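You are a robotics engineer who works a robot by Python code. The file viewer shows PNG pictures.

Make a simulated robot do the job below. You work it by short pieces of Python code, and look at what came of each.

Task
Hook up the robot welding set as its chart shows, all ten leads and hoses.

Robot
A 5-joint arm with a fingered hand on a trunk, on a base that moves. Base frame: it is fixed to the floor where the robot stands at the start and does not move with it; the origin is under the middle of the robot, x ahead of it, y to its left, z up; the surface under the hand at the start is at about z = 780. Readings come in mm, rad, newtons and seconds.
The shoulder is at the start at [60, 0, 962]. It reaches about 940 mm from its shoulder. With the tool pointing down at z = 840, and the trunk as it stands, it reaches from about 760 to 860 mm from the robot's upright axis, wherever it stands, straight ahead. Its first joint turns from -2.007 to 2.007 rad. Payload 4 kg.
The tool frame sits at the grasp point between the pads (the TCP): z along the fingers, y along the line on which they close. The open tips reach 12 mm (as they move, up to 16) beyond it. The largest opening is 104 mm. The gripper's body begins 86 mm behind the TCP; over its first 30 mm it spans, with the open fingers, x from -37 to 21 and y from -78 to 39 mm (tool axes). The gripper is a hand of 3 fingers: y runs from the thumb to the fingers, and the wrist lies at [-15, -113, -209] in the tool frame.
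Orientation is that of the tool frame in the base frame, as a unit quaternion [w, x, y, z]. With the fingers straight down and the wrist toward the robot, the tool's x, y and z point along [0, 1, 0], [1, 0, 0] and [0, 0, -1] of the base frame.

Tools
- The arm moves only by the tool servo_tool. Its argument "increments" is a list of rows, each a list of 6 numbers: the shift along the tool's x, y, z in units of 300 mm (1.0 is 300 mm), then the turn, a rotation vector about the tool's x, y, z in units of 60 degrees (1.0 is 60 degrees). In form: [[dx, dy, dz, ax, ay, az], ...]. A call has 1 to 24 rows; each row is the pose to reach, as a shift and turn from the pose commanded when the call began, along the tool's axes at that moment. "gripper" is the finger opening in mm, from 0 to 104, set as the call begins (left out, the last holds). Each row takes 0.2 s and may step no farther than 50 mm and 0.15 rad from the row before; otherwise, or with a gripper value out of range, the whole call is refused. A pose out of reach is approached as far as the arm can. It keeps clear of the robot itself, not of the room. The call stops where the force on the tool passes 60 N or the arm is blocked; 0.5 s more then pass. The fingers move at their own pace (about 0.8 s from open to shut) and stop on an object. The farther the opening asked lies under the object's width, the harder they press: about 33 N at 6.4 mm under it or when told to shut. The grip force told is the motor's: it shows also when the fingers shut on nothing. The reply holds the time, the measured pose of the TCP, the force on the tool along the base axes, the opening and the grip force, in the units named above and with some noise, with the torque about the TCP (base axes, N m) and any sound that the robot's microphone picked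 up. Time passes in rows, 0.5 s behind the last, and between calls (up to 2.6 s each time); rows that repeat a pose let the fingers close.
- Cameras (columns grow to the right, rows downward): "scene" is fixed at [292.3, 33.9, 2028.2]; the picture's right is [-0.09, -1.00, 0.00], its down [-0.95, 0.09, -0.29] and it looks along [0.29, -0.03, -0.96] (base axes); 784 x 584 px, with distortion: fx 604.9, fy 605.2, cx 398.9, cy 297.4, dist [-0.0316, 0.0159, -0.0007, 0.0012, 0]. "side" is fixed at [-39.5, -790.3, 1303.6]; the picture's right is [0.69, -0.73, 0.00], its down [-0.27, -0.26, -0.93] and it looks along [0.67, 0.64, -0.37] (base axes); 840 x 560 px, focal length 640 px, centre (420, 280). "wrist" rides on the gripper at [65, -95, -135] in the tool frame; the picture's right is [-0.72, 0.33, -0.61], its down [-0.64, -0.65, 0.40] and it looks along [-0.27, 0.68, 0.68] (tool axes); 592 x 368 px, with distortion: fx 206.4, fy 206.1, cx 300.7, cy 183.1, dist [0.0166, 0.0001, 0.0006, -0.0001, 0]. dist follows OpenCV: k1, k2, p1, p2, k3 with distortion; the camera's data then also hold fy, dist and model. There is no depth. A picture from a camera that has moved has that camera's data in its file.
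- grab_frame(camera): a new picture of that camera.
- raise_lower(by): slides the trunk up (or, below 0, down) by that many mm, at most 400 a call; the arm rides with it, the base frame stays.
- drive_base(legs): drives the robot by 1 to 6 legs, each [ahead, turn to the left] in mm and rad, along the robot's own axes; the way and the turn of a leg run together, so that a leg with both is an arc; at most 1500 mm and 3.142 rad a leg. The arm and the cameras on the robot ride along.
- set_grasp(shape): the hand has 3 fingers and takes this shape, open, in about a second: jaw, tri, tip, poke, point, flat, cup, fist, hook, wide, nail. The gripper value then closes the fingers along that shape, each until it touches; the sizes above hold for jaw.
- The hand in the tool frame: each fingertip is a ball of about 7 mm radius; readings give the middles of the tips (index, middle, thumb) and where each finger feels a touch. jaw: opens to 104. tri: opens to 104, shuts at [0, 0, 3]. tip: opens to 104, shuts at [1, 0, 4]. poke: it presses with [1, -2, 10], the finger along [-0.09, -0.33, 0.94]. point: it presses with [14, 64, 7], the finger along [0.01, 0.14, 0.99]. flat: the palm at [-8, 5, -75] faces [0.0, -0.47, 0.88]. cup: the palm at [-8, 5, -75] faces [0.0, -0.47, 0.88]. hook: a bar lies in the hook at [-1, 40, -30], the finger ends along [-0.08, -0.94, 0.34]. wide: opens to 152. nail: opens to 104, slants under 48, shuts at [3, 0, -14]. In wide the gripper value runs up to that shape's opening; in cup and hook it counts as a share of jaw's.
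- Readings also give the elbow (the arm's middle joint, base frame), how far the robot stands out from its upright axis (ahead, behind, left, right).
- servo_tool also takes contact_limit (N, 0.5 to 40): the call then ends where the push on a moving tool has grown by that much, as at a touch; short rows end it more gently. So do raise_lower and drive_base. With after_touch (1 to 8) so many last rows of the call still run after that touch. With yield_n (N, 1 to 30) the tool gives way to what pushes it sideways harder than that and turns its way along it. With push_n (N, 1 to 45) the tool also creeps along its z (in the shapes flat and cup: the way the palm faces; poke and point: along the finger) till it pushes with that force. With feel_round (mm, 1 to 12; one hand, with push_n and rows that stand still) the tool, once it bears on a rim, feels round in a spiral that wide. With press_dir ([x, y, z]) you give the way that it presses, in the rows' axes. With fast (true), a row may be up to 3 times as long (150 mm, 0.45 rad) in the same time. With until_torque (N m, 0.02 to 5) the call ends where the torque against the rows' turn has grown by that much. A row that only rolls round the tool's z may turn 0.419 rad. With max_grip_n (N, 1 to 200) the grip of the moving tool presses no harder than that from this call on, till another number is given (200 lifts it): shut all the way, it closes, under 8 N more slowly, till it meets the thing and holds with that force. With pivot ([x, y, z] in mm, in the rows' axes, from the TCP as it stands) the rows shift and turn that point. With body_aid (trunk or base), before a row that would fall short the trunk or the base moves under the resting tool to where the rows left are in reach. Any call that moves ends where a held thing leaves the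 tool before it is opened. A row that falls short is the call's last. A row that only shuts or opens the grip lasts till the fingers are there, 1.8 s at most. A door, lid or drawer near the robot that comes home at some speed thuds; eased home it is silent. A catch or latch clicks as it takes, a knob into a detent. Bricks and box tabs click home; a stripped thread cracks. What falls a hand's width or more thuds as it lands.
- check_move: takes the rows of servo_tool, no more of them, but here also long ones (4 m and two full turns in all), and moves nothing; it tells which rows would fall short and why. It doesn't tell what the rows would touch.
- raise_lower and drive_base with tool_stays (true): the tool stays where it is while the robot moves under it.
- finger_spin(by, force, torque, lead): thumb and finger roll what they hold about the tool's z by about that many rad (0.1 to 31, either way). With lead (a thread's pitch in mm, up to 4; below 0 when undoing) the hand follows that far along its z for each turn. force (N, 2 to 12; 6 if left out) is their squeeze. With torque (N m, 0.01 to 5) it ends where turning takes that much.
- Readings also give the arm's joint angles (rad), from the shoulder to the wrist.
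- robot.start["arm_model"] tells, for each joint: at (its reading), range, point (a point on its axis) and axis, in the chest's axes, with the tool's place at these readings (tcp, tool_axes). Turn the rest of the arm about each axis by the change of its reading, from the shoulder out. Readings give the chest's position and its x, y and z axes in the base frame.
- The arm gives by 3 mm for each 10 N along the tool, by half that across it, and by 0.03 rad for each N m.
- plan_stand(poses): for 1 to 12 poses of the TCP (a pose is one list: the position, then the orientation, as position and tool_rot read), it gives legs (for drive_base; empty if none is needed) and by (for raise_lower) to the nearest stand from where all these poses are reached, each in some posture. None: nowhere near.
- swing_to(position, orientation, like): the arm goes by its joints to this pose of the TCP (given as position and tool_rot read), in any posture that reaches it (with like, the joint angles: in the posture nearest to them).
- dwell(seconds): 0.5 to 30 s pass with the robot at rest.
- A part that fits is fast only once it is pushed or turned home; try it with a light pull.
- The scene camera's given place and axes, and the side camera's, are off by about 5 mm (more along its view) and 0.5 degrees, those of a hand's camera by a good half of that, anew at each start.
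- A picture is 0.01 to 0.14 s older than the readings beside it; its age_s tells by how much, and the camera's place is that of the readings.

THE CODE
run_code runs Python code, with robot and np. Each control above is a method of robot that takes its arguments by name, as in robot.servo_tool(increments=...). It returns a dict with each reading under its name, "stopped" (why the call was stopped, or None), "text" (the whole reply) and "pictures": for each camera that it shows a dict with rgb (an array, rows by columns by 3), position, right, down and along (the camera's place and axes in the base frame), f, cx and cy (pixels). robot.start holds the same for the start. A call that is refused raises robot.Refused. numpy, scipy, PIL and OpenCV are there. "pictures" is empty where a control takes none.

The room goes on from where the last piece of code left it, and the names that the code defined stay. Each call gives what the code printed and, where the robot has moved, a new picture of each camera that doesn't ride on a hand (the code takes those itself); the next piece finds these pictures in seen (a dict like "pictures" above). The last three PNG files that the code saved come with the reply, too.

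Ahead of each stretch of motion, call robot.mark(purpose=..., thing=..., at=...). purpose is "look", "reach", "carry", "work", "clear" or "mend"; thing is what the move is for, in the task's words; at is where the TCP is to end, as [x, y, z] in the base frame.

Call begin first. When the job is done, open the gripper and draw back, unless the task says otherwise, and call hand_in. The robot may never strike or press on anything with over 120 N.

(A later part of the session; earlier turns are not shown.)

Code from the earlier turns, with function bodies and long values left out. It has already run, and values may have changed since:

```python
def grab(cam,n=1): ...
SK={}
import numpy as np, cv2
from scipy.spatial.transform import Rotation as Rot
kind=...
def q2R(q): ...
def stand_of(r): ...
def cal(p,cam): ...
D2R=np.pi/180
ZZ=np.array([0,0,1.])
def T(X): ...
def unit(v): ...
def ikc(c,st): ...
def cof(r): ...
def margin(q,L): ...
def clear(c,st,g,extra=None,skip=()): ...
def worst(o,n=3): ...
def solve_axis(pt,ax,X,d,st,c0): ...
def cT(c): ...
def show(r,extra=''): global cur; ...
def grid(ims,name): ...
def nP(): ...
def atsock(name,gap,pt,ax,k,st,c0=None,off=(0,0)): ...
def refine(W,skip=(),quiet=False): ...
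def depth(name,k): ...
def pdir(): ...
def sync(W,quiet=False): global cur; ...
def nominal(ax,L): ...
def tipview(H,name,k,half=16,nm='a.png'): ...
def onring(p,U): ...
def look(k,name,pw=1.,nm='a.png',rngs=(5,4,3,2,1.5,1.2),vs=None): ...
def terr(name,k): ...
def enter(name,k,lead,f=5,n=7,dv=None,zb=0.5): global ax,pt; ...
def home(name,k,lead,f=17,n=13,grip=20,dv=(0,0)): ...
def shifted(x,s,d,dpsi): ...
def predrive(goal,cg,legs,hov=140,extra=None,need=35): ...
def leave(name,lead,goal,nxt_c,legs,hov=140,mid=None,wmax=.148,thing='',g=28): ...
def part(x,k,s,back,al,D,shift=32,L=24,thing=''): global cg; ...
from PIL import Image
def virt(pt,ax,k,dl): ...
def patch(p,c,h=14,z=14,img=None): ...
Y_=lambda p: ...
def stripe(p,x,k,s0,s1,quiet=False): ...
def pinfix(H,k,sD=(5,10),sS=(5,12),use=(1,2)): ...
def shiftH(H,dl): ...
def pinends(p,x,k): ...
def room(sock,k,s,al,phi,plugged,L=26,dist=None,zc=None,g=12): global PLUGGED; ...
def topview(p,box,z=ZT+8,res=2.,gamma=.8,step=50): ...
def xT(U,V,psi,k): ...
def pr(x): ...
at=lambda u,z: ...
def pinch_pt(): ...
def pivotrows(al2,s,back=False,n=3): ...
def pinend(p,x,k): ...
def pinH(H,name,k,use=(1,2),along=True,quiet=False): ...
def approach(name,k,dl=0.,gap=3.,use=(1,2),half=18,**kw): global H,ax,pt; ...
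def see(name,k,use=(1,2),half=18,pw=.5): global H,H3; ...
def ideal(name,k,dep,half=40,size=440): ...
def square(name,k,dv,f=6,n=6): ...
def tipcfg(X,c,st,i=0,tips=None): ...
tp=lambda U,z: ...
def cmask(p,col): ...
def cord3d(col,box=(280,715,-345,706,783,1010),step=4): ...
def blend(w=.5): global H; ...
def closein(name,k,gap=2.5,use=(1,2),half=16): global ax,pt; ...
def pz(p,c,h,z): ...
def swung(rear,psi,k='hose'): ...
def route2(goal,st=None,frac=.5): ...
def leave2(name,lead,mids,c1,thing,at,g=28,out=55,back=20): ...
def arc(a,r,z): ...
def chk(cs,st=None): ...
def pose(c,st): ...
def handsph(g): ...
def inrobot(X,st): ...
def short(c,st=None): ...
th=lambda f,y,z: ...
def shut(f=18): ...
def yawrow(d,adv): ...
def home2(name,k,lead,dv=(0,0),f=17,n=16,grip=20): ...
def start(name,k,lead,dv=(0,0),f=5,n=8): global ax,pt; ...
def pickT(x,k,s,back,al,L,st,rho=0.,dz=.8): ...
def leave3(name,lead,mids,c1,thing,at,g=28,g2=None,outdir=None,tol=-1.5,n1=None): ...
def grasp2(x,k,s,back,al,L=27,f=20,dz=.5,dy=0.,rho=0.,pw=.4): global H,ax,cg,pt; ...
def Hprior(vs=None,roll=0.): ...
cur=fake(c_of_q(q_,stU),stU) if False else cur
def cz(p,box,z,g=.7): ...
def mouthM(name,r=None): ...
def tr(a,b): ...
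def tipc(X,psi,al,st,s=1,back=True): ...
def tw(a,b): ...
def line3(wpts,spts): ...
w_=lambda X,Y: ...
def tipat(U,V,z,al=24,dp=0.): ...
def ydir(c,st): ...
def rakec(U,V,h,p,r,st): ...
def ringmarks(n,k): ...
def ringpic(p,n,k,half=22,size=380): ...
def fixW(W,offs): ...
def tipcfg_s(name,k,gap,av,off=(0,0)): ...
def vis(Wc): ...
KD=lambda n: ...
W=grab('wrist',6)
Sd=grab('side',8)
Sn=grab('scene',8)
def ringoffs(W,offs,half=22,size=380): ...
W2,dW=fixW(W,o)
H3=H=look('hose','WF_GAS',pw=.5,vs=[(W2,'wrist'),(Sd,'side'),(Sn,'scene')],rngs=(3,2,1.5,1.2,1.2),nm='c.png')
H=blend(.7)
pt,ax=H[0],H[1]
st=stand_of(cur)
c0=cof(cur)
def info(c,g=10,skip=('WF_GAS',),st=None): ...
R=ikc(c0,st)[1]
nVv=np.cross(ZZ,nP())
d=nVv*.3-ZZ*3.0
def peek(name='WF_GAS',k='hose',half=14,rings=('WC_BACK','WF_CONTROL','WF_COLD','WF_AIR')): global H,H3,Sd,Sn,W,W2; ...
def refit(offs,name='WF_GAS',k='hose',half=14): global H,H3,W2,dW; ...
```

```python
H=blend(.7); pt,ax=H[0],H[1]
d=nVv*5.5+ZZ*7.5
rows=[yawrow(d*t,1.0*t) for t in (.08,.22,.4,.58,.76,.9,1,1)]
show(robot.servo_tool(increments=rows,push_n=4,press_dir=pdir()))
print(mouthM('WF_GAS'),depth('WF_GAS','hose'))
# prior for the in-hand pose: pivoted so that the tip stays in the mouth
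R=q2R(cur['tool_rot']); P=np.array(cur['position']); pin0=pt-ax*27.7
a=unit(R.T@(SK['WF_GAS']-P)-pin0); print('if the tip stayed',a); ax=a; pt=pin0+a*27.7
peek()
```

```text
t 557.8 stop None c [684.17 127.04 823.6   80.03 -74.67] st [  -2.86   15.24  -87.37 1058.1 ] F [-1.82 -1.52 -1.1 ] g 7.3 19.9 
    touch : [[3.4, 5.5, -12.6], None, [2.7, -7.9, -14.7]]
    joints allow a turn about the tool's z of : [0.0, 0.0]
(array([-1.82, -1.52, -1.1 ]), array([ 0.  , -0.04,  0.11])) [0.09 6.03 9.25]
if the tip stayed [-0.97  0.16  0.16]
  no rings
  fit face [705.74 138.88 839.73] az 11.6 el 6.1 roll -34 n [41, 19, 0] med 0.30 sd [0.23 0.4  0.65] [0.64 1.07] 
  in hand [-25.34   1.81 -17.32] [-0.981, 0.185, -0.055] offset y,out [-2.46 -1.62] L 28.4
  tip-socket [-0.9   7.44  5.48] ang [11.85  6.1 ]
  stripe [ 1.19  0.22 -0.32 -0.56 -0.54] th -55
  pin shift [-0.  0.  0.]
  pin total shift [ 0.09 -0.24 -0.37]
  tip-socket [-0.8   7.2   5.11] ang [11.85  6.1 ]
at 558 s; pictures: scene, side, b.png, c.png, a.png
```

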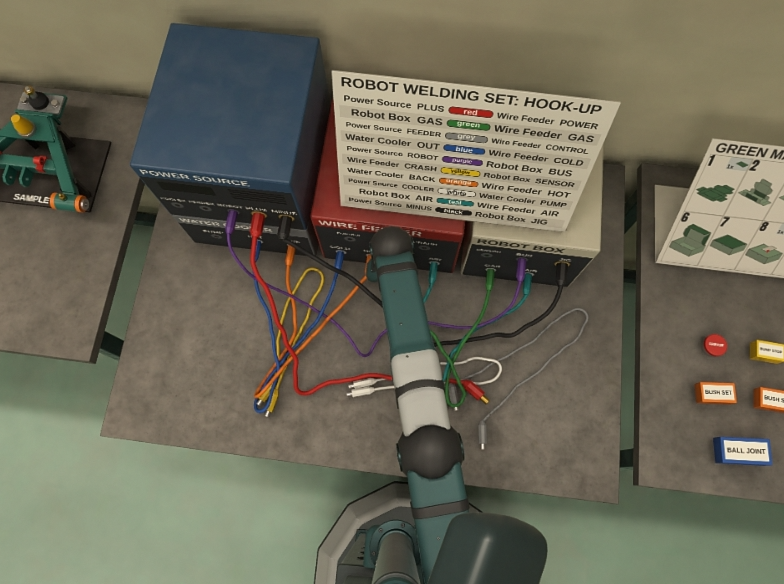

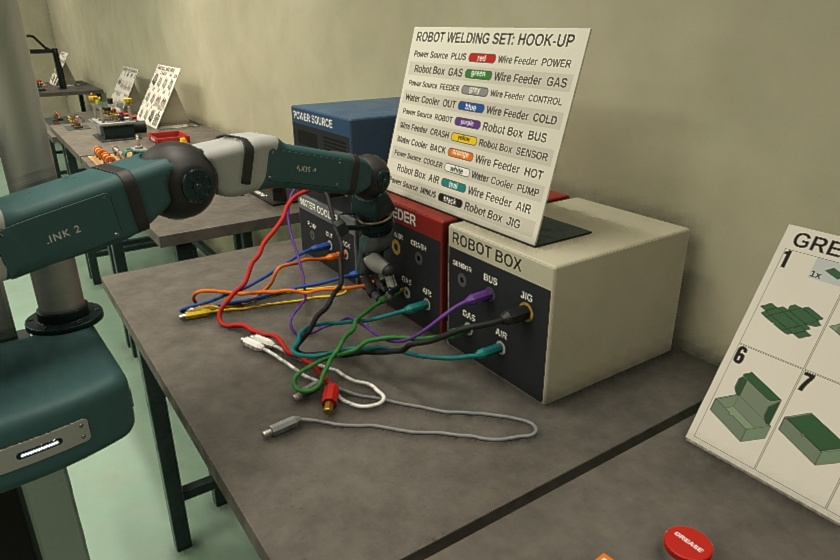

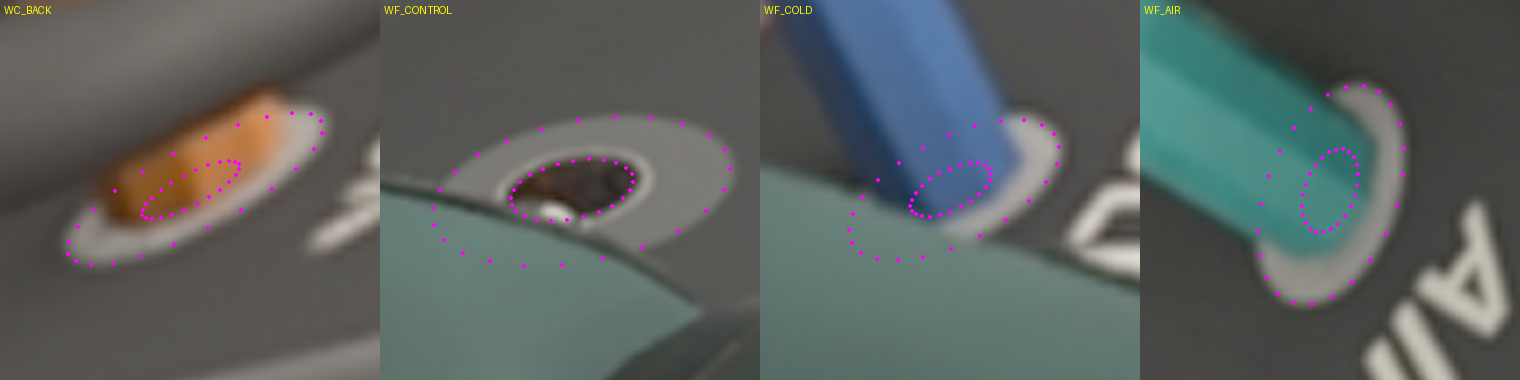

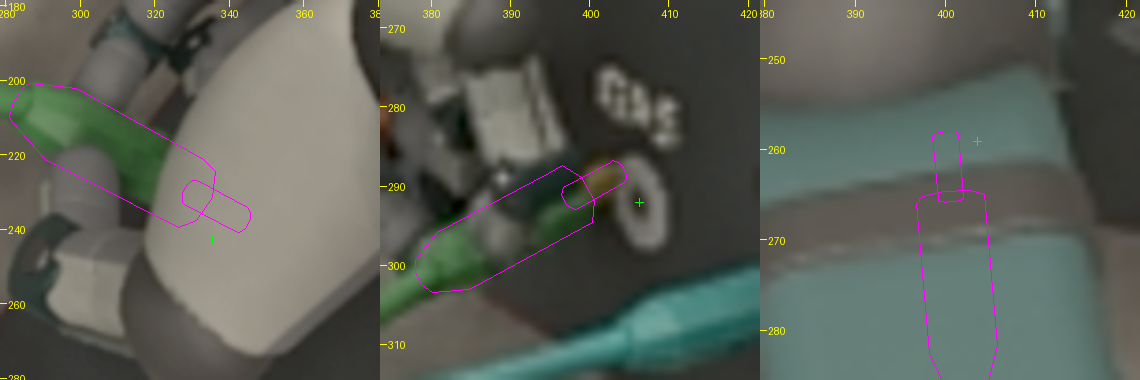

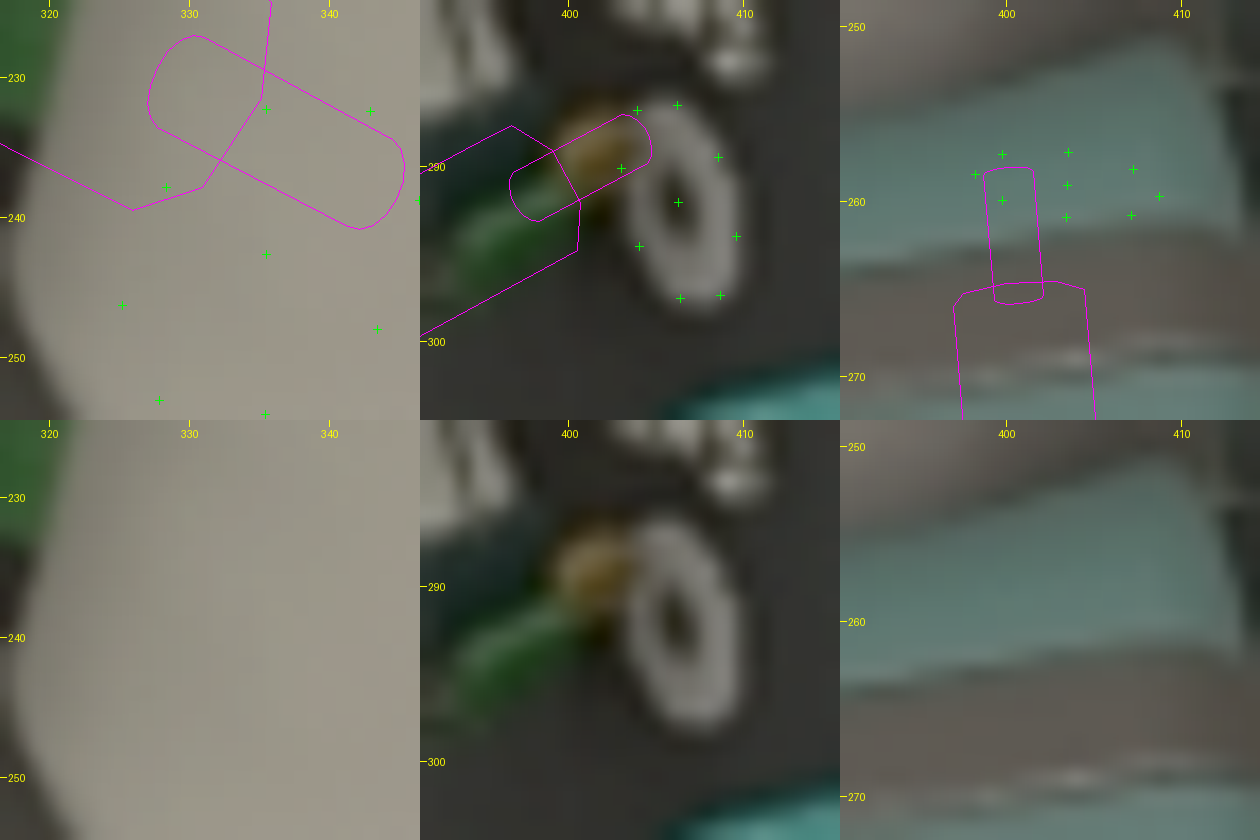

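```python
H=blend(.5); pt,ax=H[0],H[1]; print(terr('WF_GAS','hose'),pt,ax)
st=stand_of(cur); c0=cof(cur); print(info(c0))
R=q2R(cur['tool_rot']); P=np.array(cur['position']); Lg=28.4
pin0=pt-ax*Lg; Xp=P+R@pin0; Xt=P+R@(pt+ax*16); print(pin0,T(Xp),T(Xt))
for al in (18,24,30):
  for sq in (0,.5,1):
    a=np.array([-np.cos(al*D2R)*.985,.17,np.sin(al*D2R)*.985]); d0=unit(Xt-Xp); d=unit(d0*(1-sq)+nP()*sq)
    c,e=solve_axis(pin0,a,Xt-d*(Lg+16),d,st,c0); print(al,sq,info(c))
  a=unit(a); 
  for gap in (2,-16):
    c=atsock('WF_GAS',gap,pin0+a*Lg,a,'hose',st,c0=c0); print('   in',gap,info(c),info(c,26)[2][0])
```

```text
[-0.85  7.32  5.3 ] [-25.35   1.82 -17.1 ] [-0.98  0.18 -0.06]
(array([683.2, 127.2, 822.4,  80. , -74.6]), 're 687 m 0.05', [('WF_HOT', 4.2), ('WF', 12.4), ('WF_AIR', 26.2)])
[  2.51  -3.43 -15.52] [678.12 133.07 836.53] [721.36 141.96 841.25]
18 0 (array([688.1, 129.1, 824.6,  63.6, -87.3]), 're 619 m 0.13', [('WF_HOT', 6.6), ('WF', 24.1), ('WF_AIR', 25.2)])
18 0.5 (array([686.1, 133.1, 826.2,  66.2, -80.7]), 're 632 m 0.13', [('WF_HOT', 1.5), ('WF', 21.2), ('WF_AIR', 29.7)])
18 1 (array([684.6, 137.1, 828. ,  68.8, -74.2]), 're 645 m 0.13', [('WF_HOT', -2.5), ('WF', 17.7), ('WF_AIR', 34.5)])
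   in 2 (array([683.4, 129.8, 822.7,  68.8, -74.8]), 're 642 m 0.14', [('WF_HOT', 3.2), ('WF', 18.9), ('WF_AIR', 25.8)]) ('WF_HOT', -1.7)
   in -16 (array([701.4, 129.7, 822.7,  68.9, -75.2]), 're 659 m 0.14', [('WF', 0.9), ('WF_HOT', 3.2), ('WF_AIR', 25.8)]) ('WF_HOT', -1.6)
24 0 (array([689.3, 129.6, 825.5,  58.8, -90.7]), 're 601 m 0.13', [('WF_HOT', 8.2), ('WF_AIR', 25.1), ('WF', 26.2)])
24 0.5 (array([687.4, 133.6, 827.1,  61.3, -83.9]), 're 613 m 0.13', [('WF_HOT', 2.0), ('WF', 23.1), ('WF_AIR', 29.3)])
24 1 (array([686. , 137.6, 828.7,  63.7, -77.2]), 're 625 m 0.13', [('WF_HOT', -2.3), ('WF', 19.5), ('WF_AIR', 33.9)])
   in 2 (array([684.8, 130.3, 823.4,  63.8, -77.8]), 're 622 m 0.14', [('WF_HOT', 3.5), ('WF', 20.7), ('WF_AIR', 25.2)]) ('WF_HOT', -1.3)
   in -16 (array([702.8, 130.1, 823.5,  63.8, -78.2]), 're 640 m 0.14', [('WF', 2.7), ('WF_HOT', 3.5), ('WF_AIR', 25.2)]) ('WF_HOT', -1.2)
30 0 (array([690.5, 130.2, 826.6,  54. , -94.4]), 're 584 m 0.13', [('WF_HOT', 8.9), ('WF_AIR', 25.1), ('WF', 28.3)])
30 0.5 (array([688.6, 134.1, 828. ,  56.5, -87.2]), 're 595 m 0.13', [('WF_HOT', 2.8), ('WF', 25.2), ('WF_AIR', 29.1)])
30 1 (array([687.3, 138.1, 829.6,  58.6, -80.2]), 're 606 m 0.12', [('WF_HOT', -2.2), ('WF', 21.4), ('WF_AIR', 33.4)])
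   in 2 (array([686.1, 130.7, 824.3,  58.7, -80.8]), 're 603 m 0.13', [('WF_HOT', 3.9), ('WF', 22.6), ('WF_AIR', 24.7)]) ('WF_HOT', -0.7)
   in -16 (array([704.1, 130.6, 824.3,  58.8, -81.3]), 're 621 m 0.14', [('WF_HOT', 3.5), ('WF', 4.6), ('WF_AIR', 24.8)]) ('WF_HOT', -0.6)
at 558 s; pictures: none, as the robot has not moved
```

```python
def rowsof(cs,st=None,c0=None):
    st=stand_of(cur) if st is None else st; c0=cof(cur) if c0 is None else c0; R0=ikc(c0,st)[1]
    return [np.r_[R0.T@(c[:3]-c0[:3])/300,Rot.from_matrix(R0.T@ikc(c,st)[1]).as_rotvec()/(np.pi/3)].tolist() for c in cs]
d0=unit(Xt-Xp); cs=[]; c=c0; al0=np.degrees(np.arcsin(ax[2]/.985))
ts=[0,0,.04,.12,.23,.36,.5,.64,.77,.88,.96,1]
for t in ts:
    al=al0+(27-al0)*t; a=unit(np.array([-np.cos(al*D2R)*.985,ax[1],np.sin(al*D2R)*.985]))
    c,e=solve_axis(pin0,a,Xp,d0,st,c); cs.append(c)
print([cT(c).round(1) for c in cs[::3]],info(cs[-1]))
robot.mark(purpose='mend',thing='green hose plug, turned in the fingers before Wire Feeder GAS',at=cs[-1][:3].tolist())
show(robot.servo_tool(increments=rowsof(cs),push_n=5,press_dir=pdir(),max_grip_n=10))
ax=a; pt=pin0+a*Lg
peek()
```

```text
[array([683.2, 127.2, 822.4,  80. , -74.7]), array([684.1, 127.5, 822.6,  77.2, -76.7]), array([686.8, 128.5, 823.8,  68. , -83.1]), array([689.2, 129.6, 825.4,  58.8, -89.6])] (array([689.9, 129.9, 826.1,  55.9, -91.8]), 're 591 m 0.13', [('WF_HOT', 8.7), ('WF_AIR', 24.8), ('WF', 26.8)])
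t 560.7 stop None c [694.71 130.83 828.8   55.9  -91.9 ] st [  -2.96   15.22  -87.37 1058.1 ] F [-0.78 -0.68 -0.9 ] g 8.3 4.6 
    touch : [[2.8, 6.9, -12.7], None, [2.5, -8.4, -13.8]]
    joints allow a turn about the tool's z of : [0.175, -0.175]
  no rings
  fit face [707.95 146.72 848.02] az 27.3 el 21.2 roll -54 n [38, 21, 29] med 0.28 sd [0.36 0.14 0.68] [0.29 1.15] 
  in hand [-24.64   4.52 -11.96] [-0.967, 0.237, 0.091] offset y,out [-0.62 -1.01] L 28.1
  tip-socket [-1.05 18.91 17.86] ang [27.5 21.2]
  stripe [-0.01  0.12 -0.01 -0.05 -0.03] th -36
  pin shift [ 0. -0. -0.]
  pin total shift [-1.04  1.16  1.03]
  tip-socket [-2.1  20.07 18.88] ang [27.5 21.2]
at 561 s; pictures: scene, side, b.png, c.png, a.png
```

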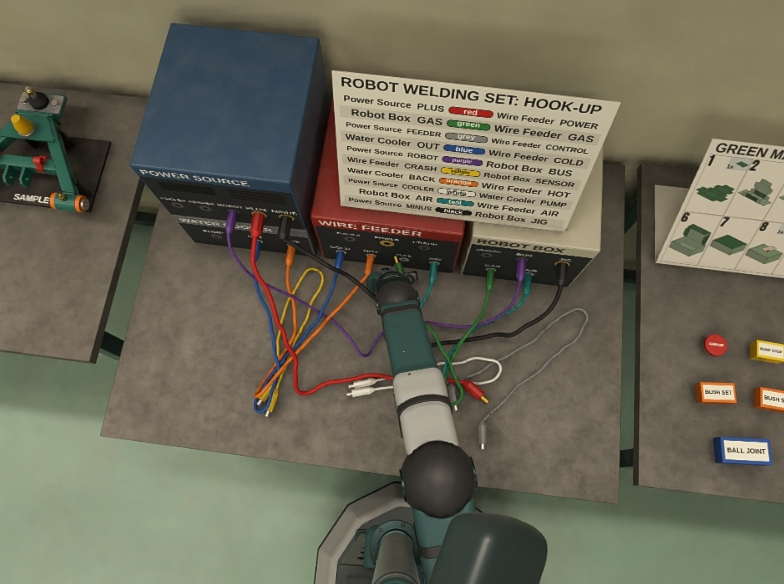

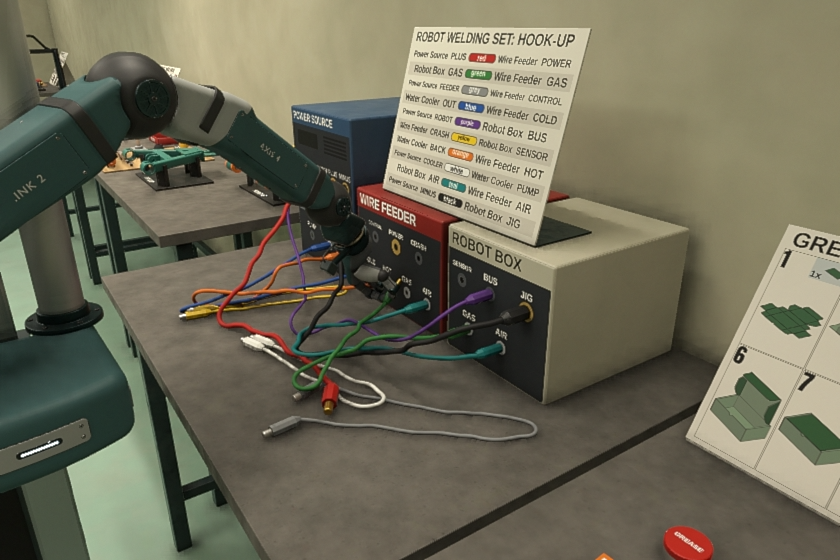

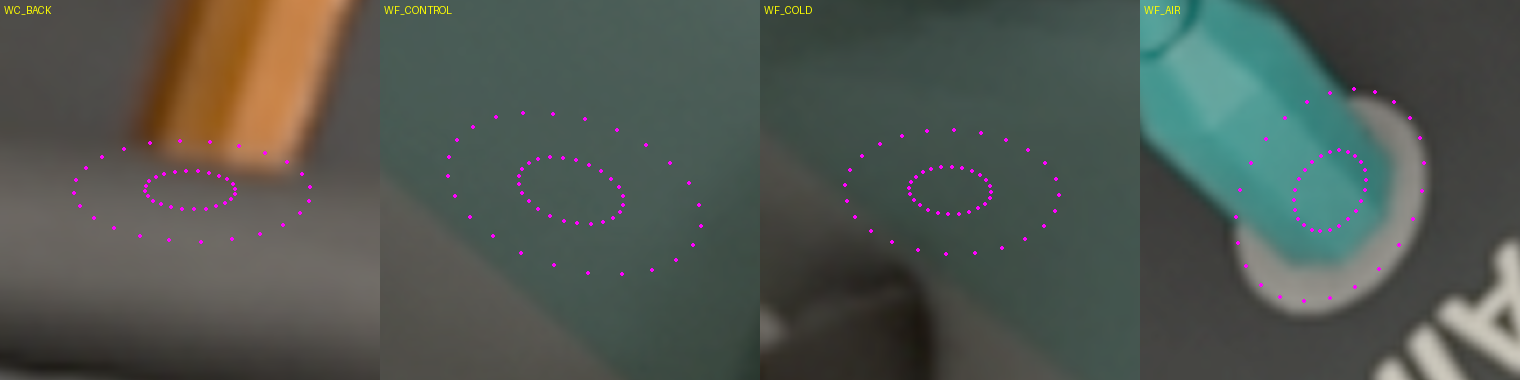

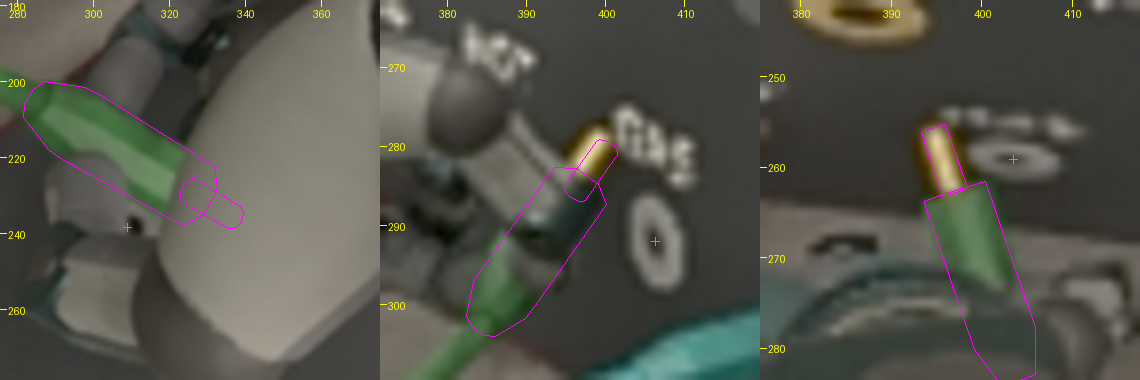

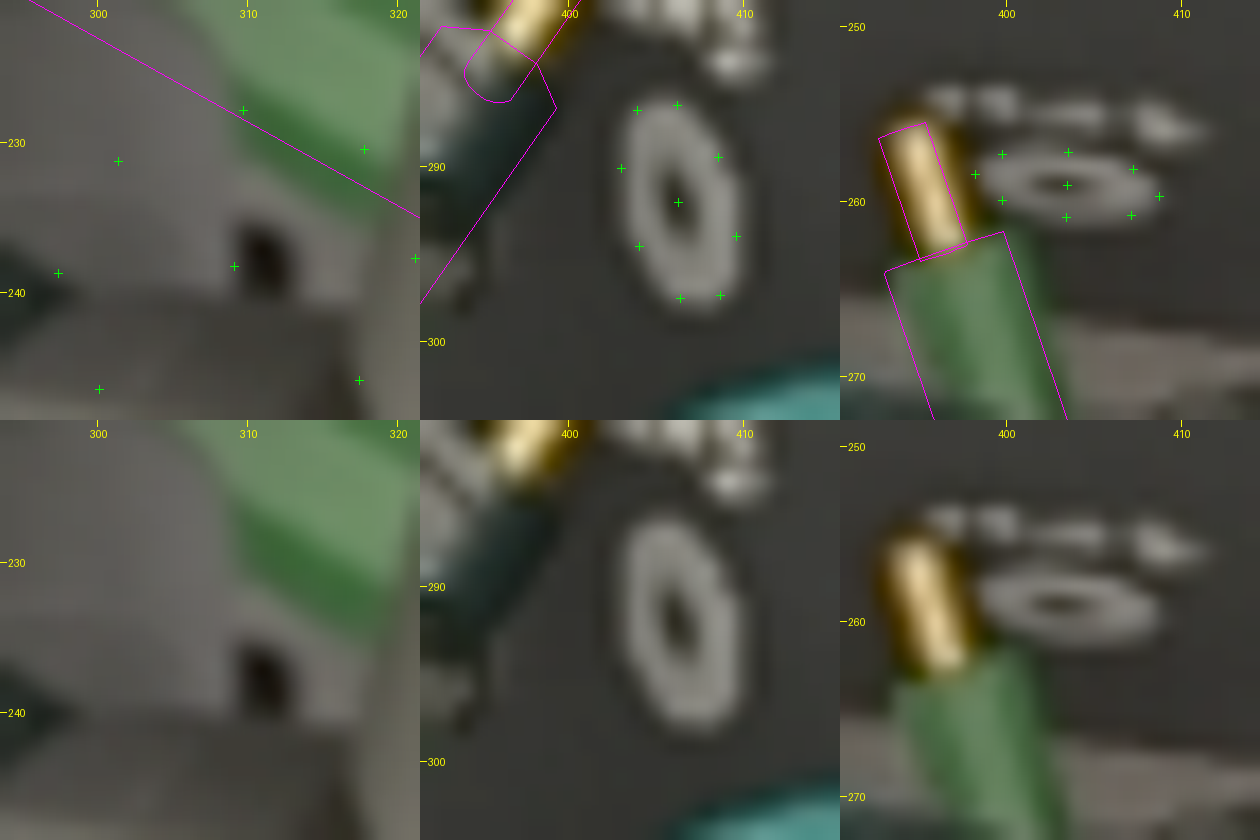

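```python
H=H3; pt,ax=H[0],H[1]
st=stand_of(cur); c0=cof(cur)
for al in (5,8,11,14):
  for yt in (.24,.18,.12):
    av=unit(np.array([-np.cos(al*D2R),yt/np.sqrt(1-yt*yt),np.sin(al*D2R)]))
    c=tipcfg_s('WF_GAS','hose',-2,av); R=ikc(c,st)[1]; a=R@ax
    print(al,yt,info(c),'tilt %.1f'%np.degrees(np.arccos(a@nP())))
Image.fromarray(np.asarray(W['rgb'])).resize((1184,736),Image.BICUBIC).save('a.png')
cz(Sd,(280,200,460,360),6,.7).save('b.png')
```

```text
5 0.24 (array([684.3, 128.5, 823.4,  77.2, -64.8]), 're 682 m 0.10', [('WF', 2.9), ('WF_HOT', 3.3), ('WF_AIR', 27.3)]) tilt 0.4
5 0.18 (array([684.2, 126.2, 824.9,  79.4, -67.9]), 're 688 m 0.04', [('WF', 3.8), ('WF_HOT', 5.5), ('WF_AIR', 26.5)]) tilt 3.3
5 0.12 (array([684.4, 124. , 826.4,  81.5, -70.9]), 're 695 m -0.03', [('WF', 4.7), ('WF_HOT', 7.9), ('WF_AIR', 25.9)]) tilt 6.8
8 0.24 (array([685. , 127.6, 821.6,  74.7, -66.4]), 're 671 m 0.15', [('WF_HOT', 4.2), ('WF', 6.7), ('WF_AIR', 25.0)]) tilt 2.6
8 0.18 (array([685. , 125.2, 823.1,  76.9, -69.6]), 're 678 m 0.14', [('WF_HOT', 6.6), ('WF', 7.8), ('WF_AIR', 24.0)]) tilt 4.2
8 0.12 (array([685.2, 123. , 824.6,  79. , -72.6]), 're 685 m 0.07', [('WF', 8.7), ('WF_HOT', 8.9), ('WF_AIR', 23.4)]) tilt 7.3
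11 0.24 (array([685.9, 126.7, 819.9,  72.3, -68. ]), 're 661 m 0.15', [('WF_HOT', 4.7), ('WF', 10.5), ('WF_AIR', 22.8)]) tilt 5.5
11 0.18 (array([685.9, 124.2, 821.3,  74.4, -71.2]), 're 667 m 0.15', [('WF_HOT', 6.9), ('WF', 11.6), ('WF_AIR', 21.7)]) tilt 6.4
11 0.12 (array([686. , 121.9, 822.8,  76.5, -74.3]), 're 674 m 0.15', [('WF_HOT', 9.3), ('WF', 12.5), ('WF_AIR', 21.0)]) tilt 8.8
14 0.24 (array([686.8, 125.8, 818.2,  69.8, -69.5]), 're 651 m 0.15', [('WF_HOT', 4.9), ('WF', 11.2), ('WF_AIR', 20.7)]) tilt 8.4
14 0.18 (array([686.9, 123.3, 819.6,  71.9, -72.8]), 're 657 m 0.15', [('WF_HOT', 7.2), ('WF', 13.0), ('WF_AIR', 19.5)]) tilt 9.1
14 0.12 (array([687. , 121. , 821.1,  74. , -76. ]), 're 664 m 0.15', [('WF_HOT', 9.8), ('WF', 14.7), ('WF_AIR', 18.7)]) tilt 10.9
at 561 s; pictures: a.png, b.png
```

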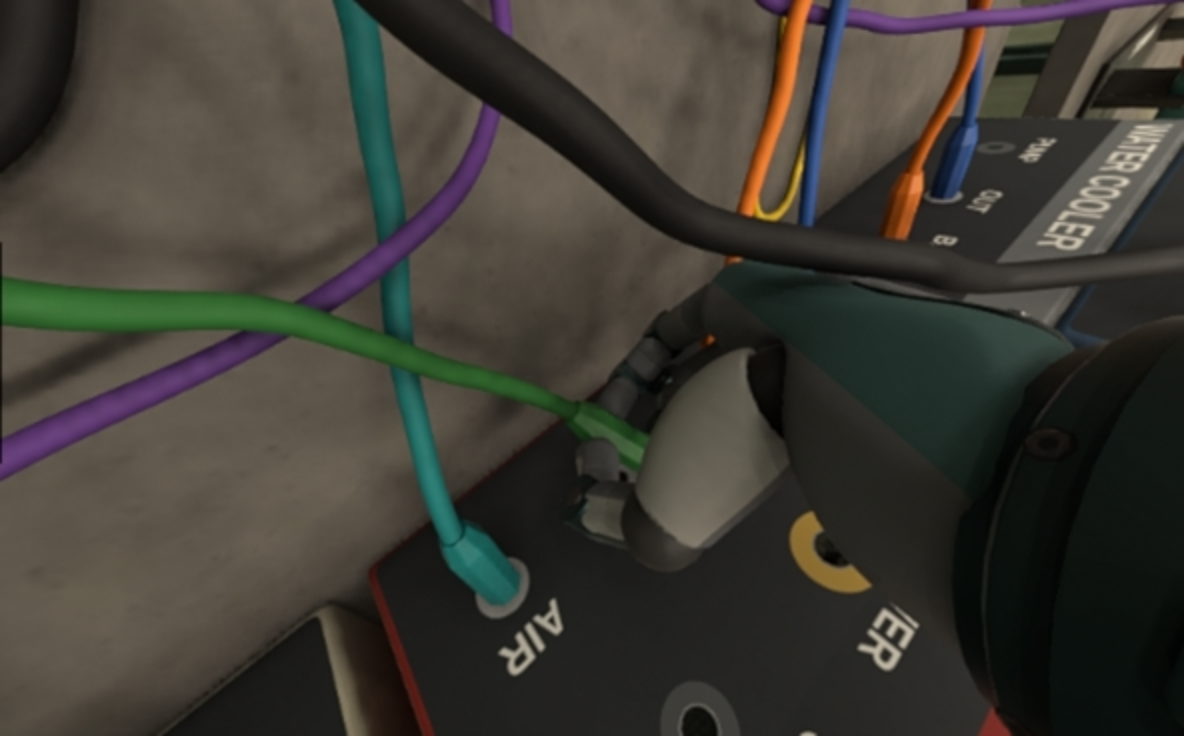

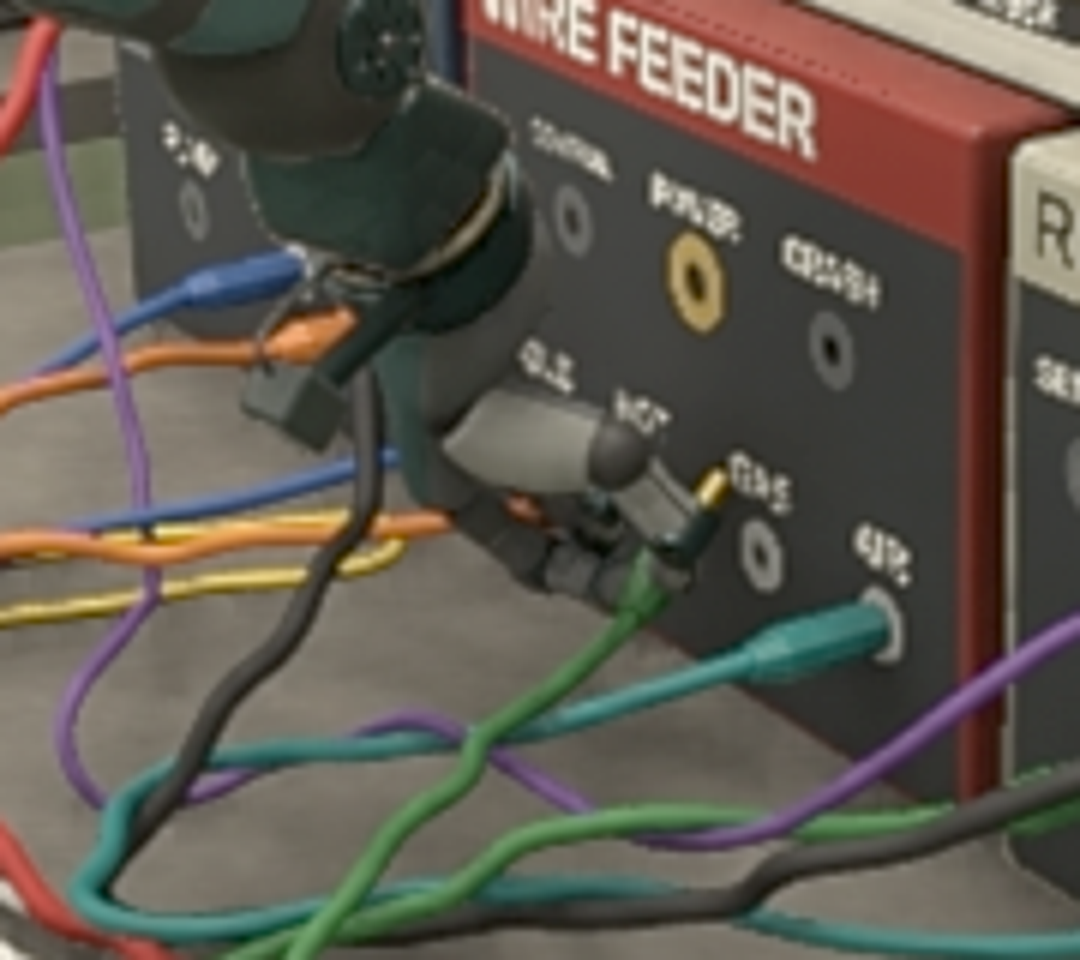

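```python
d=-nP()*6-nVv*7-ZZ*7
c1=c0+np.r_[d,0,0]; print(info(c1))
robot.mark(purpose='carry',thing='green hose plug to Wire Feeder GAS',at=c1[:3].tolist())
show(robot.servo_tool(increments=[yawrow(-nP()*3+d*.1,0),yawrow(-nP()*2+d*.6,0),yawrow(d,0)],gripper=0,max_grip_n=20))
print(cur['fingertips'])
H3=look('hose','WF_GAS',pw=.5,nm='c.png',rngs=(3,2,1.5,1.2,1.2)); sync(H3[3][0][0],True); H=pinH(H3,'WF_GAS','hose',(1,2)); tipview(H,'WF_GAS','hose',half=30)
```

```text
(array([689.8, 123.8, 821.8,  55.9, -91.9]), 're 590 m 0.14', [('WF_HOT', 12.9), ('WF_AIR', 17.7), ('WF', 26.7)])
t 562.2 stop None c [689.33 124.46 822.2   56.02 -91.84] st [  -2.76   15.26  -87.37 1058.1 ] F [ 0.38 -0.84  0.7 ] g 8.2 8.9 
    touch : [[2.2, 5.7, -12.4], None, [1.6, -9.4, -15.3]]
    joints allow a turn about the tool's z of : [0.175, -0.175]
[[3.2, 9.2, -13.1], [-9.0, -2.2, -57.9], [2.1, -14.3, -15.6]]
  no rings
  fit face [701.27 140.46 844.26] az 26.6 el 25.7 roll -47 n [41, 34, 30] med 0.40 sd [0.22 0.15 0.25] [0.24 0.59] 
  in hand [-25.65   2.2  -14.85] [-0.983, 0.181, 0.037] offset y,out [-0.62 -1.51] L 28.7
  tip-socket [-8.07 12.24 15.24] ang [26.79 25.7 ]
  stripe [-0.15 -0.06  0.01  0.03  0.1 ] th -35
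  stripe [-0.07  0.1  -0.06 -0.04  0.1 ] th 7
  pin shift [-0.01 -0.01  0.02]
  pin total shift [ 0.29  0.52 -0.45]
  tip-socket [-7.78 12.76 14.8 ] ang [26.79 25.7 ]
at 562 s; pictures: scene, side, c.png, a.png
```

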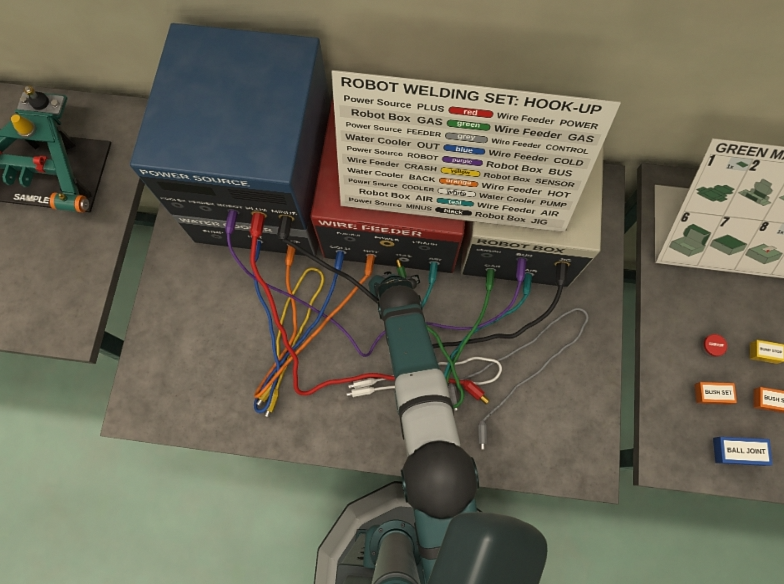

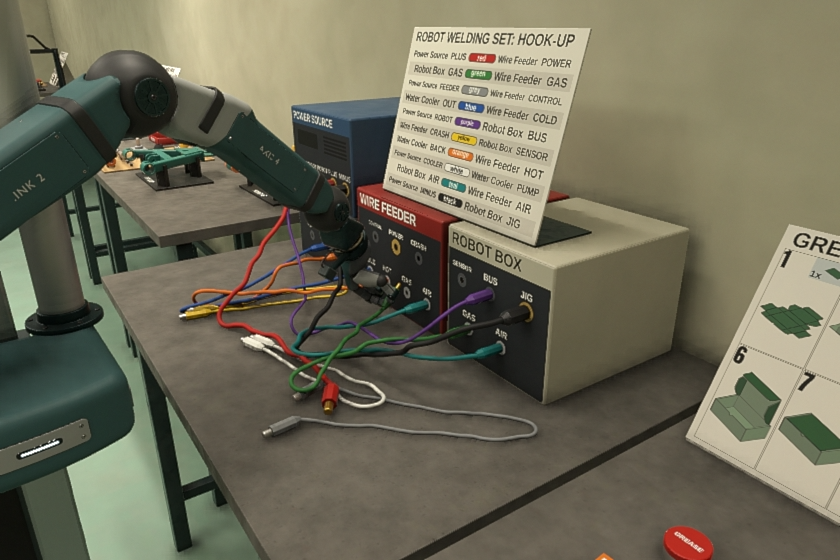

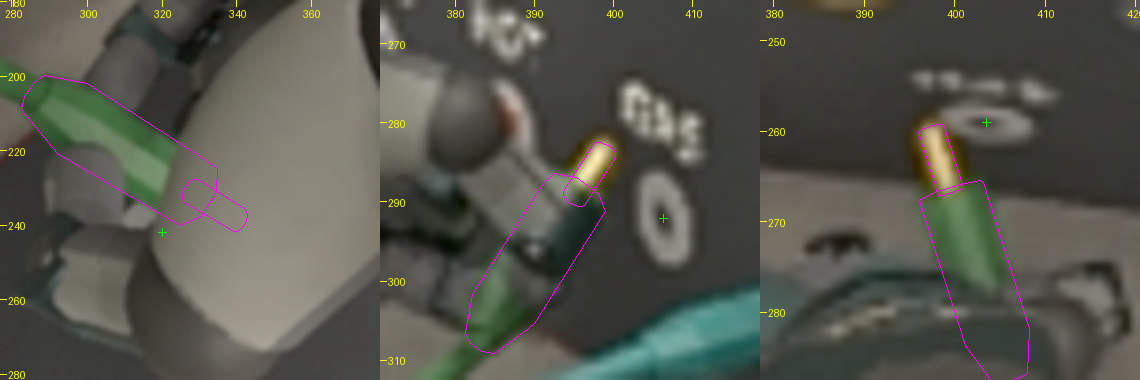

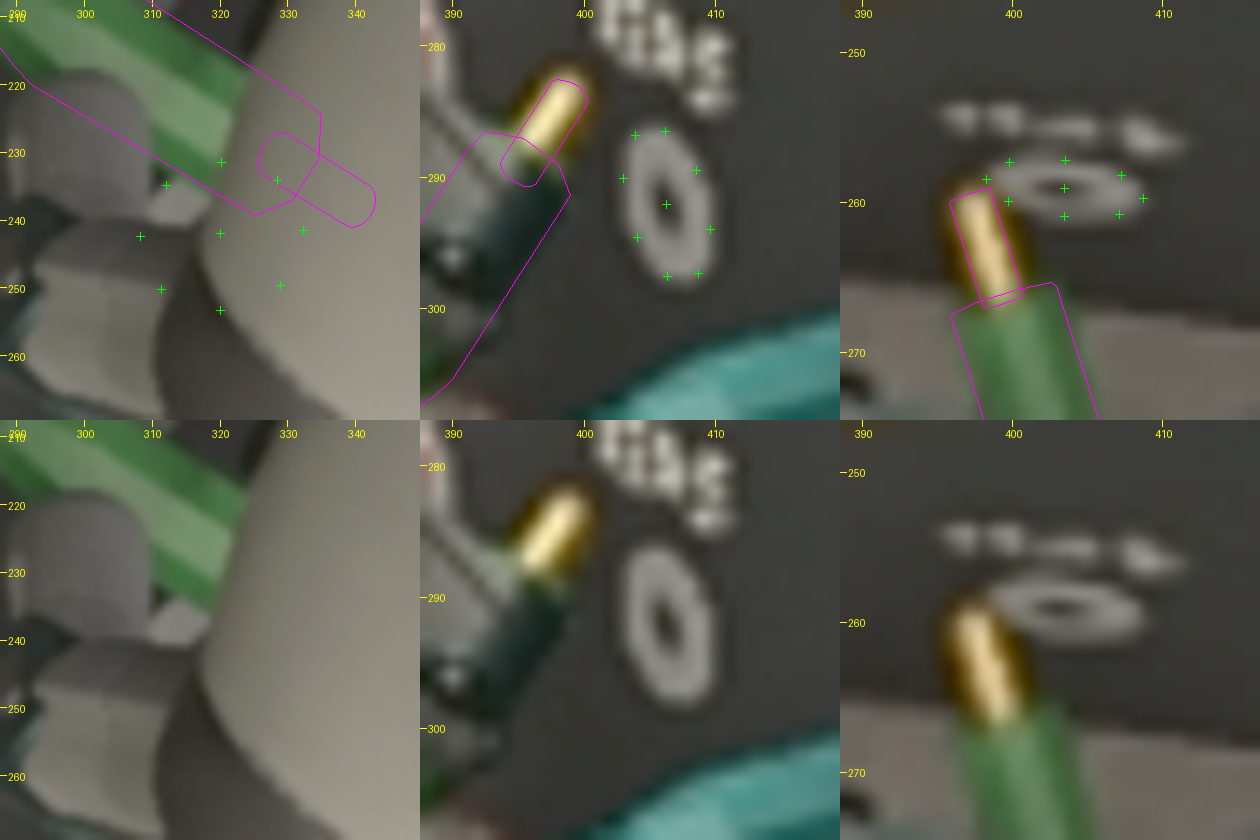

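```python
H=blend(.5); pt,ax=H[0],H[1]; st=stand_of(cur); c0=cof(cur); Wref=H3[3][0][0]; ptref,axref=pt.copy(),ax.copy()
av=unit(np.array([-np.cos(6.5*D2R),.165,np.sin(6.5*D2R)]))
c2=tipcfg_s('WF_GAS','hose',3.5,av); print(info(c2),'tilt',np.degrees(np.arccos((ikc(c2,st)[1]@ax)@nP())))
print(info(tipcfg_s('WF_GAS','hose',-5,av)))
tipT=pt+ax*16
def tipof(c): return c[:3]+ikc(c,st)[1]@tipT
cs=[]
for t in (.08,.25,.48,.7,.88,1):
    c=c0+(c2-c0)*t; want=tipof(c0)*(1-t)+tipof(c2)*t-nP()*1.5*np.sin(np.pi*t); c[:3]+=want-tipof(c); cs.append(c); print(info(c))
robot.mark(purpose='carry',thing='green hose plug to Wire Feeder GAS',at=c2[:3].tolist())
show(robot.servo_tool(increments=rowsof(cs)))
W=grab('wrist',6); sync(W,True); print('rigid',depth('WF_GAS','hose'))
peek()
```

```text
(array([678.7, 125.5, 819.6,  78.7, -69.5]), 're 679 m 0.13', [('WF_HOT', 4.3), ('WF', 12.0), ('WF_AIR', 23.2)]) tilt 4.396780381417075
(array([687.2, 125.5, 819.6,  78.8, -69.7]), 're 687 m 0.05', [('WF', 3.5), ('WF_HOT', 4.3), ('WF_AIR', 23.2)])
(array([688.6, 125. , 820.9,  57.7, -90.1]), 're 596 m 0.14', [('WF_HOT', 11.7), ('WF_AIR', 18.6), ('WF', 26.4)])
(array([685.3, 124.8, 820.1,  61.6, -86.3]), 're 609 m 0.14', [('WF_HOT', 9.9), ('WF_AIR', 18.9), ('WF', 26.3)])
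(array([681.9, 124.8, 819.5,  66.9, -81.1]), 're 628 m 0.14', [('WF_HOT', 7.6), ('WF_AIR', 19.7), ('WF', 25.2)])
(array([679.8, 125. , 819.4,  71.9, -76.2]), 're 649 m 0.14', [('WF_HOT', 5.8), ('WF_AIR', 20.9), ('WF', 22.7)])
(array([679. , 125.3, 819.5,  76. , -72.1]), 're 667 m 0.14', [('WF_HOT', 4.9), ('WF', 18.1), ('WF_AIR', 22.2)])
(array([678.7, 125.5, 819.6,  78.7, -69.5]), 're 679 m 0.13', [('WF_HOT', 4.3), ('WF', 12.0), ('WF_AIR', 23.2)])
t 564.0 stop None c [677.46 124.47 820.5   78.63 -69.45] st [  -2.86   15.24  -87.37 1058.1 ] F [-0.78 -0.68 -0.2 ] g 7.3 8.5 
    touch : [[1.9, 5.6, -12.5], None, [2.1, -9.3, -13.9]]
    joints allow a turn about the tool's z of : [0.0, 0.0]
rigid [-4.57 -0.09  0.82]
  no rings
  fit face [701.46 134.93 838.17] az 7.0 el 8.9 roll -37 n [42, 29, 0] med 0.46 sd [0.24 0.45 0.36] [0.69 0.68] 
  in hand [-25.8    2.11 -17.31] [-0.98, 0.18, -0.085] offset y,out [-0.37 -0.95] L 28.1
  tip-socket [-5.04  2.2   4.7 ] ang [7.25 8.93]
  stripe [-0.01 -0.03 -0.1  -0.03  0.18] th -56
  pin shift [-0.  0.  0.]
  pin total shift [ 0.11 -0.31 -0.48]
  tip-socket [-4.93  1.89  4.23] ang [7.25 8.93]
at 564 s; pictures: scene, side, b.png, c.png, a.png
```

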